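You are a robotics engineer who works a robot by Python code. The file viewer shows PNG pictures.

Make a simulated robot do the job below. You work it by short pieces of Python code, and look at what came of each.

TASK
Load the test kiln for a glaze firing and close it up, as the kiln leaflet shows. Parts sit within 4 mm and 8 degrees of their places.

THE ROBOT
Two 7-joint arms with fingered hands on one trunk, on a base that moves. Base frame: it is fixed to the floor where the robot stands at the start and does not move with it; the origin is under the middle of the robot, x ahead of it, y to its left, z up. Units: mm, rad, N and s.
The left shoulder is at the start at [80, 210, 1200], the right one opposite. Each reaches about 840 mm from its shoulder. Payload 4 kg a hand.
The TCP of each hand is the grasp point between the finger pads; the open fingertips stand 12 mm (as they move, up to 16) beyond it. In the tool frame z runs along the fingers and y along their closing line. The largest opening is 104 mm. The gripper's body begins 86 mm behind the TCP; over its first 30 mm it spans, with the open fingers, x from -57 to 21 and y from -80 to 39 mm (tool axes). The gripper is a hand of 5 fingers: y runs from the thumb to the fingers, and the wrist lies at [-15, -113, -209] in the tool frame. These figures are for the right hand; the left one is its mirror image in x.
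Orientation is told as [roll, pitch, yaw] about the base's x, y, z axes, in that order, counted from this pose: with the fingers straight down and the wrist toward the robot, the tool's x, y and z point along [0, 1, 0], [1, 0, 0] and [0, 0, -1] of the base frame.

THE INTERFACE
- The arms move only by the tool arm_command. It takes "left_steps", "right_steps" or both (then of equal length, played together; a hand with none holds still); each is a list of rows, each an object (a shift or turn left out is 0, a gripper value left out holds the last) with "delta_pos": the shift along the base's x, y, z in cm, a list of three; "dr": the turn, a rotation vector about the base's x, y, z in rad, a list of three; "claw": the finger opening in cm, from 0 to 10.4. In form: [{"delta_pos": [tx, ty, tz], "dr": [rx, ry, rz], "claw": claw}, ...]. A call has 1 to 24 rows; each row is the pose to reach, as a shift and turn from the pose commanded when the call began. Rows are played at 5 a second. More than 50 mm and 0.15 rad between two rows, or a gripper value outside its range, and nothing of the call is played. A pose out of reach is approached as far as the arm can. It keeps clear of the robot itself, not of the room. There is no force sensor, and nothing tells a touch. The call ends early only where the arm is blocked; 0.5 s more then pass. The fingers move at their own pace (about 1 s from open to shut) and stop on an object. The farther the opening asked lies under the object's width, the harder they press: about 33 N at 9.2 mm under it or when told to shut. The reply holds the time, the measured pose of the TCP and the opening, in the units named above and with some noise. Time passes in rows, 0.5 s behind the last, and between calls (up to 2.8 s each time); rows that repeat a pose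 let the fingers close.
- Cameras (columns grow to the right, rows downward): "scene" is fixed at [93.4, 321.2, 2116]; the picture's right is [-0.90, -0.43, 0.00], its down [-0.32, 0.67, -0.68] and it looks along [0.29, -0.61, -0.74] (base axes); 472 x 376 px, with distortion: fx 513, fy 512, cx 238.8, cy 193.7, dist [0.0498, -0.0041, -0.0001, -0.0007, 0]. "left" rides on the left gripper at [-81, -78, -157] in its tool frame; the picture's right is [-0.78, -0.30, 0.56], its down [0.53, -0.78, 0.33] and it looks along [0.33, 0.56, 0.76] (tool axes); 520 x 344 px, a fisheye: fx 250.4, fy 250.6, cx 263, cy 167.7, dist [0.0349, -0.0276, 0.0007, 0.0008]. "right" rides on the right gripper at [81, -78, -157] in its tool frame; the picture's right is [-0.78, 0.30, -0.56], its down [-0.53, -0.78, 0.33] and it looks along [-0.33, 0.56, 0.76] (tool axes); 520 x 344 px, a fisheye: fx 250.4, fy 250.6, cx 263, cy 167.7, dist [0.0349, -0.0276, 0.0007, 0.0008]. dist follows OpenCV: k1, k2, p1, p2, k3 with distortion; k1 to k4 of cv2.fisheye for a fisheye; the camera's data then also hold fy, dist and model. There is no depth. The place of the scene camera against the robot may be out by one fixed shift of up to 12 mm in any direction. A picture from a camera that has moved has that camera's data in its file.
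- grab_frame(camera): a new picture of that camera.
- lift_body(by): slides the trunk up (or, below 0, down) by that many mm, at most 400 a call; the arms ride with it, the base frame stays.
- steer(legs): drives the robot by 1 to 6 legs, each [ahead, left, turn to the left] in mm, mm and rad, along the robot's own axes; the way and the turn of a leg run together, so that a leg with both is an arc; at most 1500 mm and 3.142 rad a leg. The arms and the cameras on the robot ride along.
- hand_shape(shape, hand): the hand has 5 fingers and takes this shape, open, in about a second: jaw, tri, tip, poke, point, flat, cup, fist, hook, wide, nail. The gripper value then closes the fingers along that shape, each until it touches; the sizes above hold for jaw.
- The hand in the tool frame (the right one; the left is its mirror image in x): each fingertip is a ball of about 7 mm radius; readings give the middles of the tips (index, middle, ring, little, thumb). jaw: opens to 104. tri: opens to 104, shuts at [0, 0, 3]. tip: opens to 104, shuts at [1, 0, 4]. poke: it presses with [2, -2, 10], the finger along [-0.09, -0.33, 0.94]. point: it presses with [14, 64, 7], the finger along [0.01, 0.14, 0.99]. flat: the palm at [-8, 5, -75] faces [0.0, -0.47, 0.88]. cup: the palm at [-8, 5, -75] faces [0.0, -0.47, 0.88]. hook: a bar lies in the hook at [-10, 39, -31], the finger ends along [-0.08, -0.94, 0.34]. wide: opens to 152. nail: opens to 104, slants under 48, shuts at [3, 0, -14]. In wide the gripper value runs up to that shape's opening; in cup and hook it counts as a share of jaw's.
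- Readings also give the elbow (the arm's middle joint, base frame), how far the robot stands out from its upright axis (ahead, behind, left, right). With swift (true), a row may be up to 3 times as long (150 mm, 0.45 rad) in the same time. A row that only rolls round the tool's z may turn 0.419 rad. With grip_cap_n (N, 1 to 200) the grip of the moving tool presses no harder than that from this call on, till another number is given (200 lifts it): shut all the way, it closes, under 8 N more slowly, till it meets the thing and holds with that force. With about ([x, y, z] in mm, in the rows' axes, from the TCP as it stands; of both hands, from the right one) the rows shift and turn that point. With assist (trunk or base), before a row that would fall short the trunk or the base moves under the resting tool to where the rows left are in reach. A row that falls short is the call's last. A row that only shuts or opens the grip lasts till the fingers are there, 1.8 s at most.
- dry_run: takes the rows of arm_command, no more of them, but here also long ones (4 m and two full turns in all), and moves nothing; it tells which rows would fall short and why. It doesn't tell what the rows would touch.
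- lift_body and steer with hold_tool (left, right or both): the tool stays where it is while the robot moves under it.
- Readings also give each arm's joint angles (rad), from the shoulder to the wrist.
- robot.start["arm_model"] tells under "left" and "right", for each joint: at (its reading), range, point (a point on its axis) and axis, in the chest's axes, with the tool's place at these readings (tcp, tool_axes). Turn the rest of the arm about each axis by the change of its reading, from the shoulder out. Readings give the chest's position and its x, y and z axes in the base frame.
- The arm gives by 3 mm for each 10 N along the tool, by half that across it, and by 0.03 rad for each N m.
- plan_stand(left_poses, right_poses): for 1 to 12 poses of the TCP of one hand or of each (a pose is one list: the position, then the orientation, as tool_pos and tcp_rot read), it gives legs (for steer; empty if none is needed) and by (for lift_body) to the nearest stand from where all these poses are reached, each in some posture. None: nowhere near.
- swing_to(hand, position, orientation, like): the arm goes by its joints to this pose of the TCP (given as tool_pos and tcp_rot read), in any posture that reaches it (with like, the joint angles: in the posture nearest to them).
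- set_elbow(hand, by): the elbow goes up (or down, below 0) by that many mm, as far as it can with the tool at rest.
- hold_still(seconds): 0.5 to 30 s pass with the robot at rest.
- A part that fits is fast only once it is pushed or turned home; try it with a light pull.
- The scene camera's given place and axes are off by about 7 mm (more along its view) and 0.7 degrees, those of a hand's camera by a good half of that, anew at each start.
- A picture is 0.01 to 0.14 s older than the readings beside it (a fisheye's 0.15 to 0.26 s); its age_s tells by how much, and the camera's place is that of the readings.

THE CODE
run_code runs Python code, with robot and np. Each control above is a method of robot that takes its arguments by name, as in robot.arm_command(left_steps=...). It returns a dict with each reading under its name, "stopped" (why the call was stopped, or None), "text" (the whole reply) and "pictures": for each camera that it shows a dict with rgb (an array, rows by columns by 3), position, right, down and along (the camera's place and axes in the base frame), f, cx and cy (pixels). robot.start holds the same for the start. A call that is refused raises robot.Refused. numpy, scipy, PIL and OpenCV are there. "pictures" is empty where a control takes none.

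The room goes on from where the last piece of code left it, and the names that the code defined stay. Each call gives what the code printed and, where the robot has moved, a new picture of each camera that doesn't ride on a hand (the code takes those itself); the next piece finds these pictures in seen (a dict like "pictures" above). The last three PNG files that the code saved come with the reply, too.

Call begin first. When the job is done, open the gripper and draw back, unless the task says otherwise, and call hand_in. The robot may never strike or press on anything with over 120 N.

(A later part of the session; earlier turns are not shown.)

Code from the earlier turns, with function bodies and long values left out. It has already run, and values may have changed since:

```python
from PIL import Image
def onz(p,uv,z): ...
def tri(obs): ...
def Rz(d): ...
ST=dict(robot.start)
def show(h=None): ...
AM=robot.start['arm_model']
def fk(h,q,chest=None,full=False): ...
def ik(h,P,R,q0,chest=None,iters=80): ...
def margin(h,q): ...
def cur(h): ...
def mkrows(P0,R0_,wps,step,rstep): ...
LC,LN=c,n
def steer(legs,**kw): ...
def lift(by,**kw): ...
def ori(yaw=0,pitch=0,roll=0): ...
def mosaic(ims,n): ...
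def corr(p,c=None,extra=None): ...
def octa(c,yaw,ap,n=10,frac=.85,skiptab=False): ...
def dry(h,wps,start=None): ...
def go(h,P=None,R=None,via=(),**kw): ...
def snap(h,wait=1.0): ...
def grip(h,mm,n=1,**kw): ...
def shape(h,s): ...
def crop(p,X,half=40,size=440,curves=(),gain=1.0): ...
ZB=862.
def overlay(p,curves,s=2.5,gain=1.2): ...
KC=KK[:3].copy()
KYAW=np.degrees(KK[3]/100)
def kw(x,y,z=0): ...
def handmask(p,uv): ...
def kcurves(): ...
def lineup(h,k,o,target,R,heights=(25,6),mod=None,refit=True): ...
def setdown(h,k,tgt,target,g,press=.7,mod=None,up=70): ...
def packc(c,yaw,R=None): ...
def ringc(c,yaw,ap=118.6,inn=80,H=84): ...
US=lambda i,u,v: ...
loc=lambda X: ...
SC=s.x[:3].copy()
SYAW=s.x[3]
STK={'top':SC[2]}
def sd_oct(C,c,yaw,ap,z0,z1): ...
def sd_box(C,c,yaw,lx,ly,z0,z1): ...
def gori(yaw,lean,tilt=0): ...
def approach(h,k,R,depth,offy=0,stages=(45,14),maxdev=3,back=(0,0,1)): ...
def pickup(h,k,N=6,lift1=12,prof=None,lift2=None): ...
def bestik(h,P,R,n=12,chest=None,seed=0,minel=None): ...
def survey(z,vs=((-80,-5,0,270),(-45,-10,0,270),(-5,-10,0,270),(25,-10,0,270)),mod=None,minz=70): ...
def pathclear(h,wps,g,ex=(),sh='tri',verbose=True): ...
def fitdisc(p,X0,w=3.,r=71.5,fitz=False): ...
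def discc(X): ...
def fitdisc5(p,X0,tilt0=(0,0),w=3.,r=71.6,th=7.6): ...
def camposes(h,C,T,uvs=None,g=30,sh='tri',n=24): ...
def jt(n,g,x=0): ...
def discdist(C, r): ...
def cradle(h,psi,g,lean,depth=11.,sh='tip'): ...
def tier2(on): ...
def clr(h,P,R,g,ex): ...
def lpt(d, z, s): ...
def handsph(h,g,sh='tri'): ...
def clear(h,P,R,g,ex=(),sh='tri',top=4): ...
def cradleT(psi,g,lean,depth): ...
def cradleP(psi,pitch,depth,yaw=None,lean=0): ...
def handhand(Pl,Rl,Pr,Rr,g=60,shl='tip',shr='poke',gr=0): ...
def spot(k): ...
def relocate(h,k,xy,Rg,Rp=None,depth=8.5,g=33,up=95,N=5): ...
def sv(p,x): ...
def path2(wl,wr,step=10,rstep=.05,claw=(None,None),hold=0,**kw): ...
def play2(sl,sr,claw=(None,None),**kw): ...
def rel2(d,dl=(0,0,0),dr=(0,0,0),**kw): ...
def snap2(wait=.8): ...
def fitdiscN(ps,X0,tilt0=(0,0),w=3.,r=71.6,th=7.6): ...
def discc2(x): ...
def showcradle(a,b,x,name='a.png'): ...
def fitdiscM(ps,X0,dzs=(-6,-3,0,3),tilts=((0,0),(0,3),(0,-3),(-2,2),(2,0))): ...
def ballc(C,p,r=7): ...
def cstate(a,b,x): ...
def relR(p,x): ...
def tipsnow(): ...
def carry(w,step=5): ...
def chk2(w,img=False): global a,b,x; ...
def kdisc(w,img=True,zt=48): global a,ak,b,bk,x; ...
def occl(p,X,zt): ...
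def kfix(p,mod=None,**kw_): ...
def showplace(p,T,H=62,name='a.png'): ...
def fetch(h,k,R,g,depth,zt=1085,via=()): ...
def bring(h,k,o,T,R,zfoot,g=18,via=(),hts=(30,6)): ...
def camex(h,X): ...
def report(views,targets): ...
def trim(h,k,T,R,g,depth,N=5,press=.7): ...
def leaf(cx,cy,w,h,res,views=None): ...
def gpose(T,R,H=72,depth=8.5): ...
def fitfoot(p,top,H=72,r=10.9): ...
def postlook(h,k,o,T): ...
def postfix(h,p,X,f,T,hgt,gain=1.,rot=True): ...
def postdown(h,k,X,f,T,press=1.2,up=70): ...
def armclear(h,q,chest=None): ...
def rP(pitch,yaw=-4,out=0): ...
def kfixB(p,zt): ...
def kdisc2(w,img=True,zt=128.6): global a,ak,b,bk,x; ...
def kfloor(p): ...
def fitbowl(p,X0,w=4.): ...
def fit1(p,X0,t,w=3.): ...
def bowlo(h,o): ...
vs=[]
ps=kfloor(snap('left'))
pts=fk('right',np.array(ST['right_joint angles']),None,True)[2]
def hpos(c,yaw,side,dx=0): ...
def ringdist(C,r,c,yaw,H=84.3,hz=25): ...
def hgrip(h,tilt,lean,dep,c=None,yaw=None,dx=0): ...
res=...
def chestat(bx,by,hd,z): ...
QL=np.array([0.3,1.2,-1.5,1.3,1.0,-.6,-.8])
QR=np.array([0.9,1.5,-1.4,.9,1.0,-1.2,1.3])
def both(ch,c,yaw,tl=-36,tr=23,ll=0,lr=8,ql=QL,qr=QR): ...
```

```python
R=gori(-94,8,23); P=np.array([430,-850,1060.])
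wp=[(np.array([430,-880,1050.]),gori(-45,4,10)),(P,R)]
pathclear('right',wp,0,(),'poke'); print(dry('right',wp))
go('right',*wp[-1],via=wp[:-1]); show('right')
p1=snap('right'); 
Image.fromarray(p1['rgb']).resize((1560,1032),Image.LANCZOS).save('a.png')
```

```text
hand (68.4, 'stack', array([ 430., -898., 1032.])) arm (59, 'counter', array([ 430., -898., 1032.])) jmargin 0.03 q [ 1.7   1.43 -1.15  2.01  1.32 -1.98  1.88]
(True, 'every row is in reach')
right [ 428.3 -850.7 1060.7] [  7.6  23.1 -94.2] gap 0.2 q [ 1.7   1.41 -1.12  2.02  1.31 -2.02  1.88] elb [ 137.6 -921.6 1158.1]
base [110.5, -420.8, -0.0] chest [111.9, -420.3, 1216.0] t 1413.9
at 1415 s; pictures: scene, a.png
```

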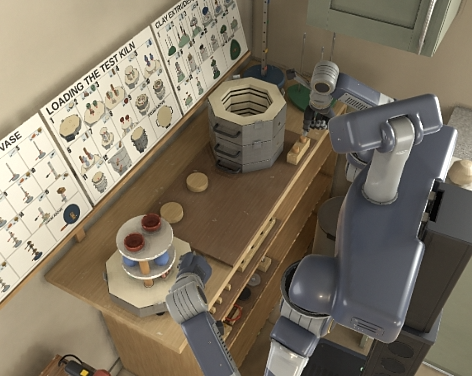

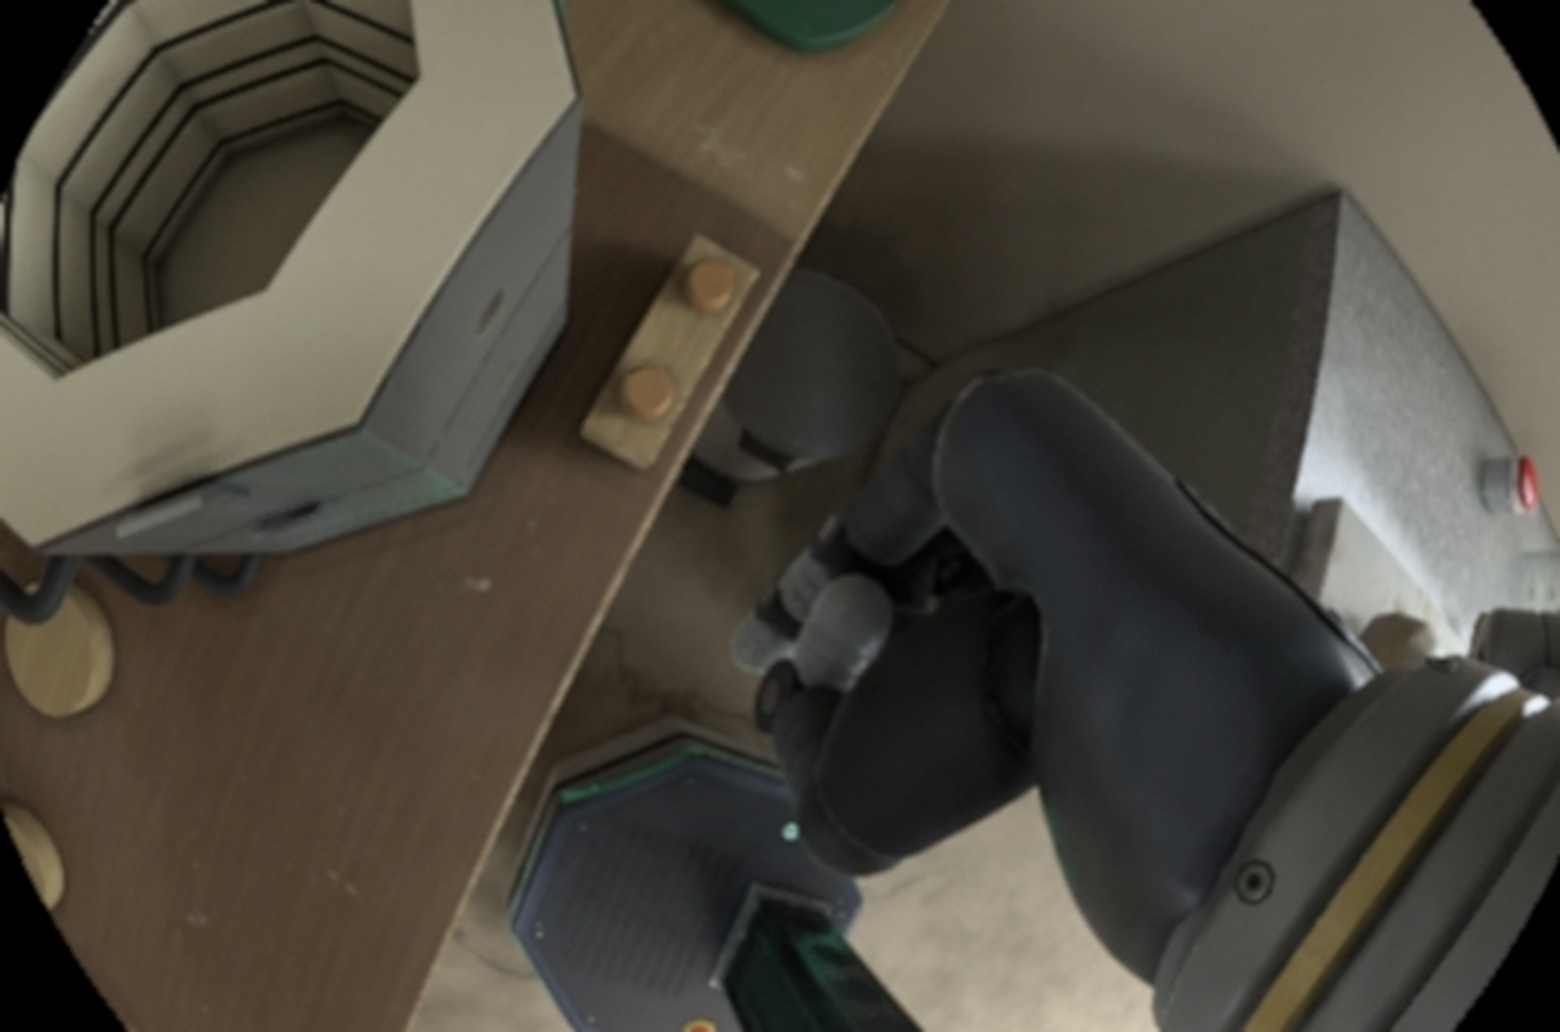

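```python
q_=corr(p1)
print('bench',[onz(q_,np.array(u)/3,850).round() for u in ((945,5),(790,255),(600,620),(405,1030))])
print('base',[onz(q_,np.array(u)/3,z).round() for z in (120,250) for u in ((545,780),(680,722),(510,925))])
print('counter top corner',onz(q_,np.array((1340,192))/3,900).round(),onz(q_,np.array((1295,490))/3,900).round())
RH=84.3
def ringpath(n):
    src=SC-[0,0,n*RH if n<2 else 2*RH+0]; dst=kw(0,0,RH*(n+1) if n<2 else 2*RH+40)
    return src,dst
for (bx,by,hd) in ((170,-450,-3.7),):
  for n,zc in ((0,1270),(1,1230),(2,1150)):
    src,dst=ringpath(n)
    if n==2: src=src+[0,0,16]; dst=dst+[0,0,16]
    ql,qr=QL,QR; print('part',n)
    zt=max(dst[2]+25,KC[2]+160+20+RH)
    for c_,z_ in ((src,zc),(src+[-25,0,25],zc),(np.array([640,-620,src[2]+30]),zc),(np.array([640,-600,zt]),1340),(np.r_[dst[:2],zt],1340),(dst,1300 if n else 1250)):
        o_=both(chestat(bx,by,hd,z_),c_,SYAW,ql=ql,qr=qr,lr=8); ql,qr=o_[0][0],o_[1][0]
        print('  ',c_.round(),z_,*[(v[0].round(2).tolist(),float(v[1]),v[2],v[3].tolist()) for v in o_])
```

```text
bench [array([  420., -1314.,   850.]), array([  440., -1056.,   850.]), array([ 452., -825.,  850.]), array([ 472., -548.,  850.])]
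base [array([ 371., -519.,  120.]), array([ 214., -680.,  120.]), array([ 340., -264.,  120.]), array([ 385., -557.,  250.]), array([ 246., -700.,  250.]), array([ 357., -332.,  250.])]
counter top corner [   18. -1411.   900.] [   38. -1089.   900.]
part 0
   [ 658. -916. 1071.] 1270 ([-0.24, 1.14, -1.03, 0.73, 2.03, -0.78, -1.25], 0.1, 0.69, [524.0, -308.0, 1136.0]) ([1.15, 1.49, -1.35, 0.86, 1.16, -1.5, 1.33], 0.1, 0.51, [322.0, -949.0, 1241.0])
   [ 633. -916. 1096.] 1270 ([-0.18, 1.15, -1.1, 0.91, 1.96, -0.71, -1.08], 0.1, 0.87, [530.0, -291.0, 1140.0]) ([1.23, 1.52, -1.33, 0.97, 1.18, -1.56, 1.34], 0.0, 0.45, [298.0, -956.0, 1250.0])
   [ 640. -620. 1101.] 1270 ([0.7, 0.97, -1.17, 1.44, 2.02, -1.17, -1.15], 0.0, 0.84, [447.0, -85.0, 1093.0]) ([0.99, 1.46, -1.34, 1.71, 1.22, -1.88, 2.26], 0.0, 0.13, [366.0, -931.0, 1234.0])
   [ 640. -600. 1184.] 1340 ([0.74, 0.99, -1.15, 1.45, 2.04, -1.21, -1.14], 0.0, 0.79, [443.0, -75.0, 1168.0]) ([0.94, 1.49, -1.31, 1.72, 1.25, -1.92, 2.32], 0.0, 0.09, [380.0, -925.0, 1311.0])
   [ 664. -304. 1184.] 1340 ([1.01, 1.21, -1.03, 0.79, 2.22, -1.93, -1.59], 0.0, 0.08, [412.0, -10.0, 1223.0]) ([0.04, 1.57, -1.39, 1.34, 1.34, -1.95, 2.88], 0.0, 0.05, [532.0, -712.0, 1338.0])
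   [ 664. -304. 1004.] 1250 ([0.96, 1.11, -1.09, 0.62, 2.13, -1.92, -1.82], 0.0, 0.09, [415.0, -27.0, 1107.0]) ([0.05, 1.41, -1.51, 1.34, 1.22, -1.8, 2.9], 0.0, 0.1, [528.0, -716.0, 1203.0])
part 1
   [ 658. -916.  987.] 1230 ([-0.28, 1.08, -1.0, 0.63, 2.09, -0.78, -1.4], 0.0, 0.59, [513.0, -316.0, 1080.0]) ([1.15, 1.41, -1.38, 0.85, 1.13, -1.42, 1.34], 0.1, 0.58, [321.0, -946.0, 1179.0])
   [ 633. -916. 1012.] 1230 ([-0.2, 1.08, -1.08, 0.84, 2.01, -0.7, -1.22], 0.1, 0.8, [518.0, -295.0, 1080.0]) ([1.24, 1.44, -1.37, 0.97, 1.14, -1.48, 1.35], 0.0, 0.52, [295.0, -954.0, 1188.0])
   [ 640. -620. 1017.] 1230 ([0.71, 0.89, -1.21, 1.38, 2.0, -1.16, -1.26], 0.0, 0.84, [435.0, -91.0, 1036.0]) ([1.01, 1.36, -1.41, 1.72, 1.11, -1.82, 2.26], 0.0, 0.19, [359.0, -929.0, 1165.0])
   [ 640. -600. 1184.] 1340 ([0.75, 0.99, -1.16, 1.45, 2.05, -1.21, -1.14], 0.1, 0.8, [443.0, -74.0, 1169.0]) ([0.93, 1.46, -1.29, 1.72, 1.23, -1.95, 2.31], 0.0, 0.06, [381.0, -923.0, 1303.0])
   [ 664. -304. 1184.] 1340 ([1.01, 1.21, -1.04, 0.79, 2.23, -1.93, -1.59], 0.0, 0.08, [412.0, -9.0, 1224.0]) ([0.04, 1.56, -1.38, 1.34, 1.33, -1.96, 2.88], 0.0, 0.05, [532.0, -712.0, 1335.0])
   [ 664. -304. 1088.] 1300 ([0.98, 1.14, -1.08, 0.7, 2.17, -1.92, -1.73], 0.1, 0.09, [412.0, -19.0, 1166.0]) ([0.05, 1.46, -1.45, 1.35, 1.26, -1.87, 2.9], 0.0, 0.11, [530.0, -715.0, 1267.0])
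part 2
   [ 658. -916.  918.] 1150 ([-0.27, 1.1, -1.01, 0.66, 2.07, -0.78, -1.36], 0.0, 0.62, [516.0, -313.0, 1004.0]) ([1.15, 1.43, -1.37, 0.86, 1.13, -1.44, 1.34], 0.1, 0.56, [321.0, -947.0, 1105.0])
   [ 633. -916.  943.] 1150 ([-0.19, 1.1, -1.09, 0.86, 1.99, -0.7, -1.18], 0.1, 0.82, [522.0, -294.0, 1005.0]) ([1.24, 1.46, -1.36, 0.98, 1.15, -1.5, 1.35], 0.0, 0.5, [295.0, -955.0, 1113.0])
   [ 640. -620.  948.] 1150 ([0.71, 0.91, -1.2, 1.4, 2.0, -1.16, -1.23], 0.0, 0.84, [438.0, -89.0, 960.0]) ([1.0, 1.39, -1.39, 1.72, 1.14, -1.84, 2.26], 0.0, 0.17, [361.0, -930.0, 1093.0])
   [ 640. -600. 1184.] 1340 ([0.75, 0.99, -1.16, 1.45, 2.05, -1.21, -1.14], 0.0, 0.8, [443.0, -74.0, 1169.0]) ([0.93, 1.47, -1.29, 1.72, 1.23, -1.94, 2.32], 0.0, 0.07, [381.0, -923.0, 1305.0])
   [ 664. -304. 1184.] 1340 ([1.01, 1.21, -1.04, 0.79, 2.22, -1.93, -1.59], 0.0, 0.08, [412.0, -9.0, 1224.0]) ([0.04, 1.56, -1.38, 1.34, 1.33, -1.96, 2.88], 0.0, 0.05, [532.0, -712.0, 1336.0])
   [ 664. -304. 1144.] 1300 ([1.01, 1.21, -1.04, 0.79, 2.23, -1.93, -1.59], 0.0, 0.08, [412.0, -9.0, 1184.0]) ([0.04, 1.57, -1.38, 1.34, 1.33, -1.96, 2.88], 0.0, 0.05, [532.0, -712.0, 1296.0])
at 1415 s; pictures: none, as the robot has not moved
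```

```python
wp=[(np.array([470,-200,1060.]),gori(-70,15)),(np.array([480,-20,1050.]),ori(-10,15))]
w1,w2=pathclear('left',wp,60); print(dry('left',wp)); assert w1[0]>25
go('left',*wp[-1],via=wp[:-1]); p2=snap('left')
wp=[(np.array([470,130,1050.]),ori(45,20))]
print(dry('left',wp)); go('left',*wp[-1]); p3=snap('left'); show('left')
def footprint(bx,by,hd,z): return octa(np.array([bx,by,z]),np.radians(hd),270,8,1)[0]
Image.fromarray(np.vstack([overlay(corr(p),[footprint(205,40,-3.7,0),footprint(205,40,-3.7,250)]) for p in (p2,p3)])).save('a.png')
```

```text
hand (68.3, 'shelf2', array([ 513., -243., 1034.])) arm (183, 'parts', array([ 513., -243., 1034.])) jmargin 0.26 q [ 1.6   1.45 -1.22  1.86  1.53 -1.56  0.05]
(True, 'every row is in reach')
(True, 'every row is in reach')
left [ 471.4  130.2 1050.2] [ 0.  20.1 45. ] gap 60.8 q [ 1.65  1.56 -1.28  1.49  1.37 -1.61  0.59] elb [ 147.7   88.  1200. ]
base [110.5, -420.8, -0.0] chest [112.5, -419.1, 1210.0] t 1423.1
at 1423 s; pictures: scene, a.png
```

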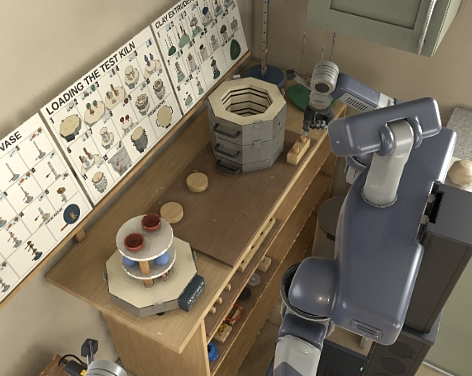

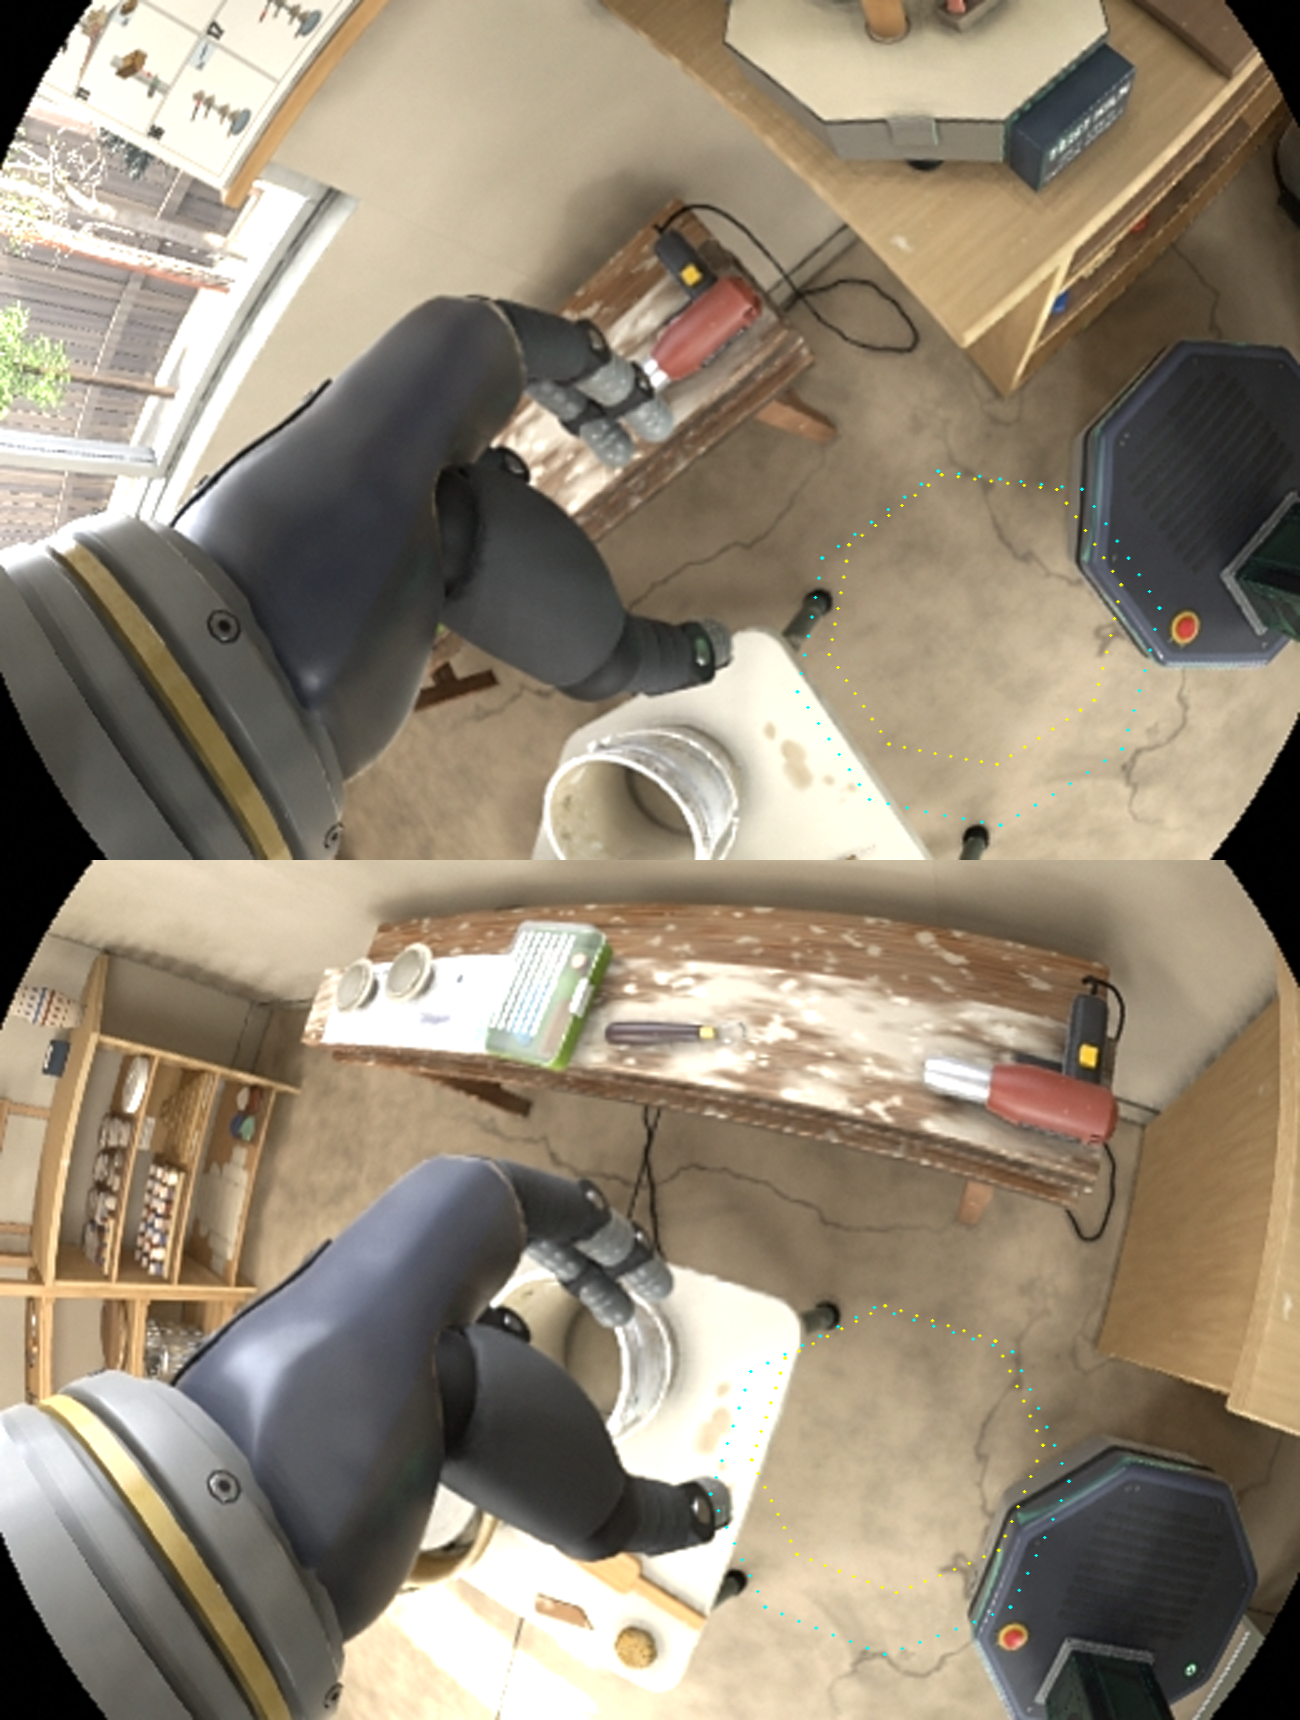

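```python
print([tri([corr(p2),corr(p3)],[np.array(u)/2.5 for u in uv]) for uv in (((822,600),(828,1316-860)),((975,835),(735,1582-860)))])
dst=kw(0,0,RH); res=[]
for bx in (60,110,160):
  for by in (-140,-80):
    for hd in (-12,-3.7,5):
      for dzc in (200,280):
        ch=chestat(bx,by,hd,dst[2]+dzc); ql=np.array([.5,1,-1.15,1.3,2,-1,-1.15]); qr=np.array([1.1,1.45,-1.34,1.4,1.2,-1.7,1.9])
        o_=both(ch,dst,KYAW,ql=ql,qr=qr,lr=8)
        if max(o_[0][1],o_[1][1])<1: res.append((min(o_[0][2],o_[1][2]),bx,by,hd,dzc,o_[0][2],o_[1][2],o_[0][0].round(2).tolist(),o_[1][0].round(2).tolist(),o_[0][3].tolist(),o_[1][3].tolist()))
for r_ in sorted(res,reverse=True)[:10]: print(r_)
```

```text
Traceback (most recent call last):
  File "code176", line 1, in <module>
    print([tri([corr(p2),corr(p3)],[np.array(u)/2.5 for u in uv]) for uv in (((822,600),(828,1316-860)),((975,835),(735,1582-860)))])
           ~~~^^^^^^^^^^^^^^^^^^^^^^^^^^^^^^^^^^^^^^^^^^^^^^^^^^^
TypeError: tri() takes 1 positional argument but 2 were given
at 1423 s; pictures: none, as the robot has not moved
```

```python
print([onz(corr(p2),np.array(u)/2.5,0).round() for u in ((822,600),(975,835))],[onz(corr(p3),np.array(u)/2.5,0).round() for u in ((828,456),(735,722))])
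print(tri([(corr(p2),np.array((765,630))/2.5),(corr(p3),np.array((790,440))/2.5)]))
dst=kw(0,0,RH); res=[]
for bx in (60,110,160):
  for by in (-140,-80):
    for hd in (-12,-3.7,5):
      for dzc in (200,280):
        ch=chestat(bx,by,hd,dst[2]+dzc); ql=np.array([.5,1,-1.15,1.3,2,-1,-1.15]); qr=np.array([1.1,1.45,-1.34,1.4,1.2,-1.7,1.9])
        o_=both(ch,dst,KYAW,ql=ql,qr=qr,lr=8)
        if max(o_[0][1],o_[1][1])<1: res.append((min(o_[0][2],o_[1][2]),bx,by,hd,dzc,o_[0][2],o_[1][2],o_[0][0].round(2).tolist(),o_[1][0].round(2).tolist(),o_[0][3].tolist(),o_[1][3].tolist()))
for r_ in sorted(res,reverse=True)[:10]: print(r_)
```

```text
[array([441., 241.,   0.]), array([-157.,  286.,    0.])] [array([446., 244.,   0.]), array([-159.,  284.,    0.])]
(array([463.02, 273.68, 254.4 ]), [1.8, 1.9])
(0.55, 60, -80, -12, 280, 0.57, 0.55, [0.38, 1.03, -1.02, 0.6, 2.15, -1.26, -1.66], [0.43, 1.37, -1.45, 0.79, 1.08, -1.46, 1.88], [427.0, 171.0, 1120.0], [318.0, -491.0, 1224.0])
(0.5, 60, -140, -12, 280, 0.59, 0.5, [0.51, 1.02, -1.04, 0.62, 2.14, -1.36, -1.68], [0.36, 1.37, -1.46, 0.87, 1.08, -1.51, 2.02], [416.0, 142.0, 1119.0], [331.0, -535.0, 1222.0])
(0.49, 110, -80, -12, 280, 0.8, 0.49, [0.56, 0.9, -1.11, 0.95, 2.06, -1.16, -1.52], [0.61, 1.34, -1.49, 1.1, 1.06, -1.52, 1.99], [441.0, 207.0, 1090.0], [328.0, -527.0, 1215.0])
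(0.46, 110, -80, -3.7, 280, 0.72, 0.46, [0.28, 0.98, -1.07, 0.75, 2.13, -1.18, -1.6], [0.87, 1.32, -1.5, 1.26, 1.04, -1.55, 2.02], [437.0, 196.0, 1108.0], [332.0, -538.0, 1209.0])
(0.44, 160, -80, -12, 280, 0.89, 0.44, [0.72, 0.79, -1.21, 1.21, 1.97, -1.1, -1.42], [0.77, 1.31, -1.52, 1.35, 1.04, -1.57, 2.07], [456.0, 229.0, 1068.0], [338.0, -552.0, 1208.0])
(0.44, 110, -140, -12, 280, 0.73, 0.44, [0.7, 0.9, -1.12, 0.97, 2.06, -1.28, -1.56], [0.53, 1.33, -1.49, 1.17, 1.05, -1.57, 2.14], [426.0, 174.0, 1090.0], [347.0, -570.0, 1214.0])
(0.43, 110, -80, 5, 280, 0.43, 0.43, [-0.03, 1.08, -1.02, 0.46, 2.2, -1.25, -1.7], [1.14, 1.3, -1.5, 1.38, 1.02, -1.57, 2.02], [429.0, 171.0, 1133.0], [333.0, -540.0, 1202.0])
(0.41, 160, -80, -3.7, 280, 0.82, 0.41, [0.45, 0.87, -1.16, 1.06, 2.04, -1.1, -1.47], [1.03, 1.29, -1.53, 1.48, 1.02, -1.59, 2.08], [454.0, 227.0, 1083.0], [341.0, -557.0, 1201.0])
(0.41, 110, -140, -3.7, 280, 0.72, 0.41, [0.42, 0.97, -1.09, 0.78, 2.12, -1.29, -1.62], [0.78, 1.31, -1.51, 1.33, 1.04, -1.6, 2.18], [424.0, 168.0, 1106.0], [354.0, -582.0, 1207.0])
(0.41, 60, -80, -12, 200, 0.74, 0.41, [0.46, 1.11, -1.03, 0.8, 2.12, -1.25, -1.44], [0.44, 1.51, -1.4, 0.83, 1.15, -1.6, 1.86], [434.0, 192.0, 1062.0], [321.0, -497.0, 1183.0])
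at 1423 s; pictures: none, as the robot has not moved
```

```python
def tabc(c,yaw,a,ap,z,w=24):
    n=Rz(yaw+a)@[1,0,0]; t=Rz(yaw+a)@[0,1,0]; return np.array([c+n*ap+t*s+[0,0,z] for s in np.linspace(-w/2,w/2,7)])
ims=[]
allv=[kfloor(p) for p in [p2]]+vs+[ps,ak]
for p,a_ in ((allv[0],135),(vs[0],135),(vs[1],225),(vs[1],45),(ps,135),(ps,45),(vs[2],225),(vs[0],315)):
    X=kw(122*np.cos(np.radians(a_)),122*np.sin(np.radians(a_)),3)
    ims.append(crop(corr(p),X,30,380,[tabc(KC,KYAW,a_,118.6,0,50),tabc(KC,KYAW,a_,122,15)],1.2))
Image.fromarray(mosaic(ims,4)).save('a.png')
```

```text
at 1423 s; pictures: a.png
```

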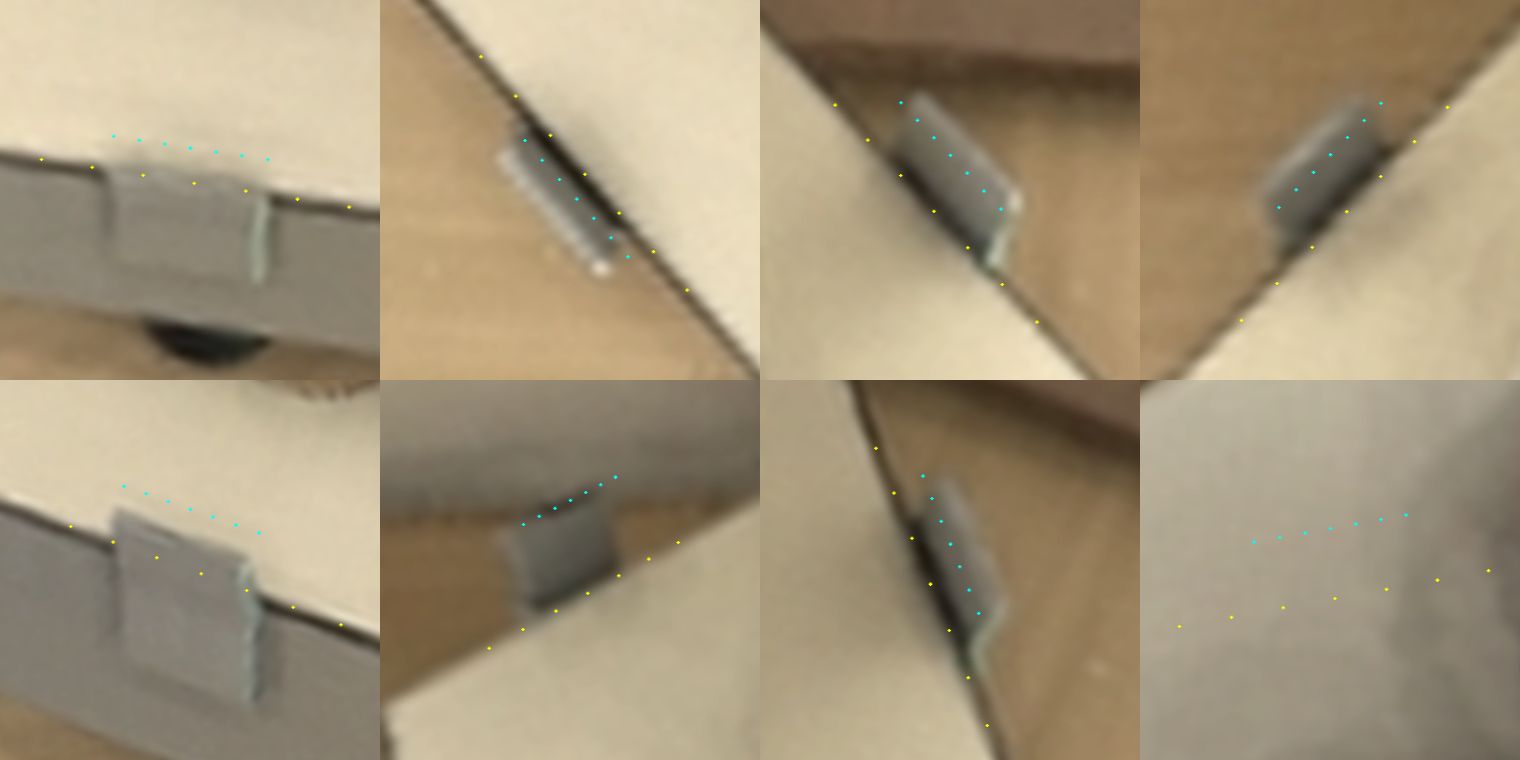

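```python
RL=gori(SYAW-90,0,-36); RR=gori(SYAW-90,8,23)
wp=[(np.array([460,-50,1070.]),ori(-15,10)),(np.array([450,-300,1080.]),gori(-55,0,-15)),(np.array([500,-560,1060.]),RL)]
w1,w2=pathclear('left',wp,60); print(dry('left',wp)); assert w1[0]>40
go('left',*wp[-1],via=wp[:-1]); grip('left',21); shape('right','tri'); grip('right',21)
lift(65); show('left'); show('right')
r=steer([[55,-27,float(np.radians(-3.7))]]); show('left'); show('right'); print(ST['robot x, y, heading'])
```

```text
hand (77.9, 'shelf2', array([ 500., -560., 1060.])) arm (94, 'parts', array([ 500., -560., 1060.])) jmargin 0.15 q [ 0.39  1.02 -1.22  1.68  1.75 -0.84 -0.71]
(True, 'every row is in reach')
left [ 501.7 -561.3 1124. ] [ -0.3 -36.1 -93.5] gap 19.9 q [ 0.41  1.01 -1.22  1.7   1.75 -0.85 -0.71] elb [ 415.1  -93.9 1111.4]
base [110.4, -420.8, -0.0] chest [111.3, -422.0, 1275.9] t 1435.8
right [ 429.  -850.8 1124.5] [  7.8  23.1 -94. ] gap 19.7 q [ 1.7   1.42 -1.11  2.02  1.33 -2.01  1.87] elb [ 134.8 -918.3 1223.3]
base [110.4, -420.8, -0.0] chest [111.3, -422.0, 1275.9] t 1435.8
left [ 545.4 -615.1 1125.1] [ -0.2 -36.  -97.4] gap 19.9 q [ 0.41  1.02 -1.22  1.7   1.75 -0.85 -0.71] elb [ 485.9 -141.1 1110.7]
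base [163.4, -449.3, -0.061] chest [169.2, -449.9, 1276.0] t 1437.4
right [ 456.  -899.7 1125.1] [  7.7  23.2 -97.7] gap 19.7 q [ 1.7   1.42 -1.11  2.02  1.34 -2.02  1.88] elb [ 156.8 -950.6 1225.2]
base [163.4, -449.3, -0.061] chest [169.2, -449.9, 1276.0] t 1437.4
[163.4, -449.3, -0.061]
at 1437 s; pictures: scene
```

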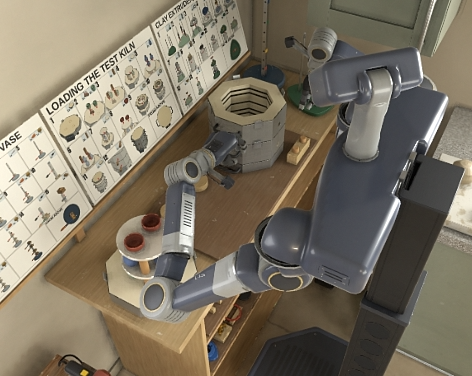

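```python
def armclear2(h,q,chest=None,ktop=None,stop=None):
    pts=fk(h,q,chest,True)[2]; C=np.vstack([np.linspace(pts[1],pts[3],8),np.linspace(pts[3],pts[5],14),np.linspace(pts[5],pts[6],3)]); r=np.r_[[62]*8,[58]*3,[50]*11,[48]*3]
    ktop=STK.get('kiln',KC[2]) if ktop is None else ktop; stop=STK['top'] if stop is None else stop
    o={}
    o['load']=(np.hypot(np.maximum(np.hypot(*(C-KC)[:,:2].T)-73,0),np.maximum(C[:,2]-1081,0))-r).min()
    o['kiln']=(np.minimum(sd_oct(C,KC,KYAW,127,850,ktop+14),sd_box(C,KC,KYAW,102,314,850,max(ktop-18,900)))-r).min()
    o['stack']=(sd_oct(C,SC,SYAW,122,ZB,stop+14)-r).min()
    o['ledge']=(sd_box(C,kw(157+105,-200),KYAW,210,1900,1053,1072)-r).min()
    o['leaf']=(((C-LC)@LN)+np.maximum(1070-C[:,2],0)*3-r).min()
    o['cab']=(sd_box(C,np.array([350,-1330.]),-3.7,420,350,1250,2000)-r).min()
    o['board']=(C[:,2]-ZB-r).min()
    return sorted((int(v),k) for k,v in o.items())[:3]
def swivel(h,P,R,q0,ch,dirn,n=25,st=.08):
    q,e,er=ik(h,P,R,q0,ch); out=[]
    for i in range(n):
        p,r,pts,axs=fk(h,q,ch,True); out.append((q.copy(),pts[3]))
        J=np.vstack([np.cross(axs,p-pts).T/300,axs.T]); nv=np.linalg.svd(J)[2][-1]
        if (fk(h,q+nv*.01,ch,True)[2][3][2]-pts[3][2])*dirn<0: nv=-nv
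        q,e,er=ik(h,P,R,q+nv*st*2,ch)
        if e>1 or margin(h,q).min()<.06: break
    return out
for n,zc,kt in ((0,1276,KC[2]),(1,1230,KC[2]+RH),(2,1180,KC[2]+2*RH)):
    src=SC-[0,0,n*RH]+[0,0,16 if n==2 else 0]; ch=chestat(166,-449,-3.5,zc)
    for tl in ((-36,) if n<2 else (-36,-15)):
        P,R=hgrip('left',tl,0,3,src); print('part',n,tl)
        for q,el in swivel('left',P,R,QL,ch,1)[::3]: print('   ',q.round(2),el.round(),margin('left',q).min().round(2),armclear2('left',q,ch,kt,SC[2]-n*RH))
```

```text
part 0 -36
    [-0.26  1.14 -1.01  0.68  2.05 -0.79 -1.29] [ 518. -312. 1142.] 0.64 [(23, 'load'), (73, 'leaf'), (73, 'ledge')]
    [-0.22  1.23 -1.31  0.68  2.39 -0.71 -1.38] [ 534. -302. 1172.] 0.47 [(37, 'load'), (73, 'leaf'), (73, 'ledge')]
    [-0.21  1.32 -1.58  0.68  2.75 -0.66 -1.5 ] [ 544. -300. 1203.] 0.11 [(58, 'load'), (73, 'leaf'), (73, 'ledge')]
part 1 -36
    [-0.3   1.1  -0.98  0.59  2.1  -0.79 -1.43] [ 509. -319. 1083.] 0.55 [(4, 'kiln'), (5, 'load'), (58, 'ledge')]
    [-0.26  1.17 -1.29  0.59  2.44 -0.73 -1.51] [ 525. -311. 1109.] 0.42 [(-5, 'load'), (18, 'kiln'), (58, 'ledge')]
part 2 -36
    [-0.33  1.08 -0.97  0.53  2.13 -0.8  -1.5 ] [ 504. -325. 1028.] 0.5 [(-54, 'kiln'), (10, 'load'), (65, 'board')]
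    [-0.29  1.15 -1.27  0.53  2.47 -0.74 -1.57] [ 520. -317. 1052.] 0.39 [(-64, 'kiln'), (-4, 'load'), (65, 'board')]
part 2 -15
    [-0.44  1.27 -1.13  0.43  1.82 -0.89 -1.07] [ 517. -362. 1085.] 0.39 [(-40, 'kiln'), (21, 'load'), (58, 'ledge')]
    [-0.42  1.34 -1.45  0.43  2.16 -0.82 -1.1 ] [ 526. -358. 1110.] 0.39 [(-47, 'kiln'), (17, 'load'), (58, 'ledge')]
    [-0.42  1.41 -1.76  0.43  2.51 -0.78 -1.17] [ 530. -362. 1135.] 0.35 [(-29, 'kiln'), (25, 'load'), (58, 'ledge')]
at 1437 s; pictures: none, as the robot has not moved
```

```python
def evalgrip(h,n,t,l,zc,base=(166,-449,-3.5),q0=None,dep=3):
    src=SC-[0,0,n*RH]+[0,0,16 if n==2 else 0]; ch=chestat(*base,zc); P,R=hgrip(h,t,l,dep,src); kt=KC[2]+n*RH
    q,e,er=ik(h,P,R,(QL if h=='left' else QR) if q0 is None else q0,ch)
    S=handsph(h,20,'tri'); C=S[:,:3]@R.T+P; top=src if n<2 else src
    d=(sd_oct(C,SC,SYAW,120,ZB,SC[2]-n*RH)-S[:,3]).min(); db=(C[:,2]-ZB-S[:,3]).min()
    dl=(sd_box(C,kw(157+105,-200),KYAW,210,1900,1053,1072)-S[:,3]).min()
    return 'e %.0f mg %.2f'%(e,margin(h,q).min()),q.round(2).tolist(),armclear2(h,q,ch,kt,SC[2]-n*RH)[:2],'jacket %.1f board %.0f ledge %.0f'%(d,db,dl)
for n,ts,zcs in ((0,(-34,),(1276,)),(1,(-34,),(1230,1290)),(2,(-5,-18),(1180,1250))):
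    for zc in zcs:
        for t in ts:
            for l in (0,15,28):
                print(n,zc,t,l,*evalgrip('left',n,t,l,zc))
        for t,l in (((23,8),(23,16)) if n<2 else ((0,10),(10,10),(10,20))): print('   R',t,l,*evalgrip('right',n,t,l,zc))
```

```text
0 1276 -34 0 e 0 mg 0.64 [-0.27, 1.16, -1.03, 0.68, 2.02, -0.79, -1.24] [(27, 'load'), (74, 'leaf')] jacket 1.7 board 165 ledge 76
0 1276 -34 15 e 0 mg 0.95 [-0.16, 1.09, -1.16, 0.98, 1.68, -0.47, -1.0] [(18, 'load'), (112, 'ledge')] jacket 0.2 board 165 ledge 92
0 1276 -34 28 e 0 mg 1.11 [-0.13, 1.03, -1.24, 1.14, 0.97, -0.3, -0.44] [(20, 'load'), (123, 'kiln')] jacket -1.2 board 165 ledge 106
   R 23 8 e 0 mg 0.52 [1.14, 1.48, -1.35, 0.84, 1.16, -1.48, 1.32] [(77, 'cab'), (80, 'stack')] jacket 3.3 board 166 ledge 107
   R 23 16 e 0 mg 0.60 [1.24, 1.43, -1.33, 0.99, 1.13, -1.4, 1.44] [(74, 'stack'), (77, 'cab')] jacket 3.2 board 165 ledge 107
1 1230 -34 0 e 0 mg 0.55 [-0.3, 1.11, -1.01, 0.59, 2.07, -0.79, -1.38] [(4, 'load'), (10, 'kiln')] jacket 1.7 board 81 ledge 60
1 1230 -34 15 e 0 mg 0.88 [-0.19, 1.02, -1.13, 0.91, 1.77, -0.45, -1.18] [(-8, 'kiln'), (8, 'load')] jacket 0.2 board 81 ledge 92
1 1230 -34 28 e 0 mg 1.04 [-0.14, 1.0, -1.3, 1.07, 1.06, -0.19, -0.53] [(-10, 'kiln'), (13, 'load')] jacket -1.2 board 81 ledge 106
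   R 23 8 e 0 mg 0.59 [1.14, 1.41, -1.38, 0.83, 1.13, -1.42, 1.33] [(80, 'stack'), (95, 'cab')] jacket 3.3 board 81 ledge 78
   R 23 16 e 0 mg 0.62 [1.24, 1.36, -1.37, 0.98, 1.1, -1.34, 1.44] [(74, 'stack'), (98, 'cab')] jacket 3.2 board 80 ledge 99
1 1290 -34 0 e 0 mg 0.34 [-0.4, 1.07, -0.93, 0.37, 2.17, -0.83, -1.62] [(33, 'load'), (38, 'kiln')] jacket 1.7 board 81 ledge 60
1 1290 -34 15 e 0 mg 0.73 [-0.27, 0.92, -1.03, 0.76, 1.94, -0.46, -1.51] [(23, 'kiln'), (29, 'load')] jacket 0.2 board 81 ledge 92
1 1290 -34 28 e 0 mg 0.89 [-0.17, 1.09, -1.66, 0.92, 1.29, 0.1, -0.48] [(24, 'load'), (37, 'kiln')] jacket -1.2 board 81 ledge 106
   R 23 8 e 0 mg 0.70 [1.12, 1.31, -1.42, 0.78, 1.09, -1.31, 1.33] [(80, 'stack'), (95, 'cab')] jacket 3.3 board 81 ledge 78
   R 23 16 e 0 mg 0.64 [1.23, 1.27, -1.41, 0.92, 1.05, -1.22, 1.44] [(74, 'stack'), (98, 'cab')] jacket 3.2 board 80 ledge 99
2 1180 -5 0 e 0 mg 0.17 [-0.58, 1.38, -1.14, 0.21, 1.72, -1.0, -1.01] [(-1, 'kiln'), (58, 'load')] jacket -6.5 board 20 ledge 62
2 1180 -5 15 e 0 mg 0.65 [-0.41, 1.28, -1.25, 0.68, 1.36, -0.79, -0.69] [(-47, 'kiln'), (17, 'load')] jacket -6.9 board 20 ledge 109
2 1180 -5 28 e 0 mg 0.86 [-0.36, 1.23, -1.32, 0.89, 0.96, -0.7, -0.41] [(-50, 'kiln'), (10, 'load')] jacket -8.2 board 18 ledge 128
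2 1180 -18 0 e 0 mg 0.43 [-0.41, 1.24, -1.12, 0.47, 1.85, -0.86, -1.11] [(-46, 'kiln'), (15, 'load')] jacket -0.5 board 17 ledge 60
2 1180 -18 15 e 0 mg 0.79 [-0.28, 1.17, -1.23, 0.83, 1.46, -0.6, -0.8] [(-55, 'kiln'), (4, 'load')] jacket -2.5 board 17 ledge 109
2 1180 -18 28 e 0 mg 0.97 [-0.24, 1.11, -1.3, 1.01, 0.91, -0.47, -0.39] [(-53, 'kiln'), (10, 'load')] jacket -4.6 board 17 ledge 127
   R 0 10 e 0 mg 0.66 [1.19, 1.38, -1.6, 1.17, 0.74, -1.35, 1.73] [(77, 'stack'), (116, 'ledge')] jacket -1.9 board 19 ledge 46
   R 10 10 e 0 mg 0.67 [1.2, 1.37, -1.51, 1.06, 0.91, -1.34, 1.57] [(87, 'stack'), (116, 'ledge')] jacket 1.8 board 16 ledge 46
   R 10 20 e 0 mg 0.55 [1.31, 1.31, -1.5, 1.21, 0.83, -1.22, 1.7] [(78, 'stack'), (132, 'board')] jacket 1.7 board 15 ledge 78
2 1250 -5 0 e 6 mg 0.03 [-0.65, 1.29, -1.1, 0.06, 1.78, -0.91, -1.18] [(33, 'kiln'), (67, 'ledge')] jacket -6.5 board 20 ledge 62
2 1250 -5 15 e 0 mg 0.50 [-0.48, 1.18, -1.25, 0.53, 1.42, -0.67, -0.84] [(-16, 'kiln'), (48, 'load')] jacket -6.9 board 20 ledge 109
2 1250 -5 28 e 0 mg 0.73 [-0.41, 1.13, -1.35, 0.76, 0.95, -0.54, -0.46] [(-30, 'kiln'), (34, 'load')] jacket -8.2 board 18 ledge 128
2 1250 -18 0 e 0 mg 0.16 [-0.53, 1.19, -1.03, 0.19, 1.97, -0.84, -1.39] [(-12, 'kiln'), (52, 'load')] jacket -0.5 board 17 ledge 60
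2 1250 -18 15 e 0 mg 0.63 [-0.35, 1.07, -1.21, 0.67, 1.61, -0.51, -1.06] [(-38, 'kiln'), (23, 'load')] jacket -2.5 board 17 ledge 109
2 1250 -18 28 e 0 mg 0.82 [-0.29, 1.03, -1.36, 0.85, 0.99, -0.3, -0.49] [(-41, 'kiln'), (24, 'load')] jacket -4.6 board 17 ledge 127
   R 0 10 e 0 mg 0.70 [1.16, 1.25, -1.66, 1.07, 0.65, -1.22, 1.78] [(77, 'stack'), (116, 'ledge')] jacket -1.9 board 19 ledge 46
   R 10 10 e 0 mg 0.70 [1.17, 1.26, -1.57, 0.97, 0.83, -1.2, 1.6] [(87, 'stack'), (116, 'ledge')] jacket 1.8 board 16 ledge 46
   R 10 20 e 0 mg 0.58 [1.29, 1.2, -1.57, 1.11, 0.74, -1.09, 1.73] [(78, 'stack'), (132, 'board')] jacket 1.7 board 15 ledge 78
at 1437 s; pictures: none, as the robot has not moved
```

```python
lift(40)
TL,LL,TR,LR=-35,5,23,8
PL,RL=hgrip('left',TL,LL,3); PR,RR=hgrip('right',TR,LR,3)
hl=PL-RL[:,2]*55; hr=PR-RR[:,2]*55
wl=[(hl+[-40,30,40],RL),(hl,RL)]; wr=[(np.array([500,-1040,1170.]),RR),(hr+[0,0,60],RR),(hr,RR)]
for h,wp in (('left',wl),('right',wr)):
    pathclear(h,wp,21,('handles',)); print(dry(h,wp)); q=np.array(ST[h+'_joint angles'])
    for P,R in mkrows(*cur(h),wp,60,.2):
        q,e,er=ik(h,P,R,q); print('  ',P.round(),q.round(2),armclear2(h,q)[:2])
```

```text
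hand (44.6, 'stack', array([ 665., -735., 1091.])) arm (96, 'leaflet', array([ 665., -735., 1091.])) jmargin 0.91 q [-0.11  1.07 -1.05  0.95  1.85 -0.71 -1.13]
(True, 'every row is in reach')
   [ 572. -645. 1153.] [ 0.29  1.04 -1.21  1.56  1.72 -0.79 -0.74] [(76, 'load'), (175, 'kiln')]
   [ 599. -675. 1142.] [ 0.18  1.06 -1.19  1.42  1.71 -0.73 -0.78] [(64, 'load'), (173, 'kiln')]
   [ 625. -705. 1131.] [ 0.07  1.09 -1.16  1.27  1.71 -0.68 -0.83] [(56, 'load'), (153, 'leaf')]
   [ 645. -720. 1111.] [-0.01  1.07 -1.11  1.12  1.78 -0.69 -0.98] [(47, 'load'), (128, 'leaf')]
   [ 665. -735. 1091.] [-0.11  1.07 -1.05  0.95  1.85 -0.71 -1.13] [(42, 'load'), (103, 'leaf')]
hand (38.4, 'stack', array([  640., -1087.,  1096.])) arm (42, 'cab', array([  640., -1087.,  1096.])) jmargin 0.03 q [ 1.13  1.48 -1.27  0.77  1.11 -1.51  1.24]
(True, 'every row is in reach')
   [ 470. -946. 1167.] [ 1.68  1.44 -1.13  1.83  1.27 -1.94  1.69] [(128, 'cab'), (219, 'stack')]
   [ 485. -993. 1169.] [ 1.65  1.46 -1.14  1.64  1.23 -1.87  1.52] [(126, 'cab'), (214, 'stack')]
   [  500. -1040.  1170.] [ 1.6   1.49 -1.16  1.43  1.2  -1.8   1.37] [(83, 'cab'), (221, 'stack')]
   [  547. -1056.  1165.] [ 1.45  1.52 -1.18  1.25  1.17 -1.75  1.34] [(70, 'cab'), (209, 'stack')]
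   [  593. -1072.  1161.] [ 1.29  1.55 -1.2   1.02  1.15 -1.68  1.29] [(57, 'cab'), (198, 'stack')]
   [  640. -1087.  1156.] [ 1.11  1.58 -1.22  0.74  1.13 -1.61  1.21] [(48, 'cab'), (173, 'leaf')]
   [  640. -1087.  1096.] [ 1.13  1.47 -1.26  0.77  1.09 -1.52  1.24] [(48, 'cab'), (133, 'stack')]
at 1439 s; pictures: scene
```

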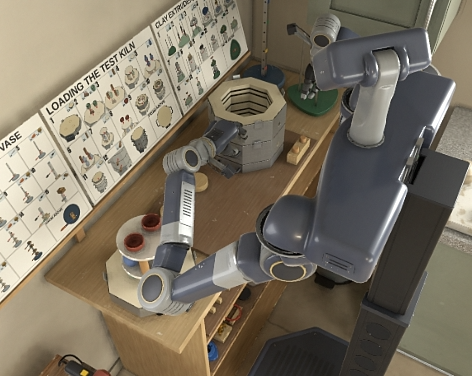

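```python
hl=PL-RL[:,2]*48; hr=PR-RR[:,2]*48
go('left',hl,RL,via=[(hl+[-40,30,40],RL)],step=25)
go('right',hr,RR,via=[(np.array([520,-1020,1150.]),RR),(hr+[0,0,35],RR)],step=25)
show('left');show('right')
a,b=snap2()
def ringm(c,Rm,H=84.3,hz=25,solid=False):
    o=lambda ap,z,n=12:octa(np.array([0,0,z]),0,ap,n,1)[0]
    A=np.vstack([o(118.6,0)]+([] if solid else [o(80,0,8)])); B=o(119.8,-H)
    Hn=np.vstack([np.vstack([np.linspace([-45,s*150,-hz],[45,s*150,-hz],19),np.linspace([-45,s*120,-hz],[-45,s*150,-hz],7),np.linspace([45,s*120,-hz],[45,s*150,-hz],7)]) for s in (1,-1)])
    return [X@Rm.T+c for X in (A,B,Hn)]
Image.fromarray(np.vstack([overlay(corr(p),ringm(SC,Rz(SYAW))) for p in (a,b)])).save('a.png')
```

```text
left [ 665.9 -739.5 1086.1] [  4.9 -35.2 -93.6] gap 19.9 q [-0.11  1.06 -1.05  0.95  1.85 -0.7  -1.14] elb [ 515.9 -268.6 1160. ]
base [163.1, -449.2, -0.061] chest [168.9, -451.8, 1316.5] t 1444.8
right [  639.2 -1085.   1091.2] [  8.   22.9 -93.4] gap 19.7 q [ 1.16  1.48 -1.32  0.82  1.14 -1.49  1.28] elb [ 316.5 -952.  1287.8]
base [163.1, -449.2, -0.061] chest [168.9, -451.8, 1316.5] t 1444.8
at 1446 s; pictures: scene, a.png
```

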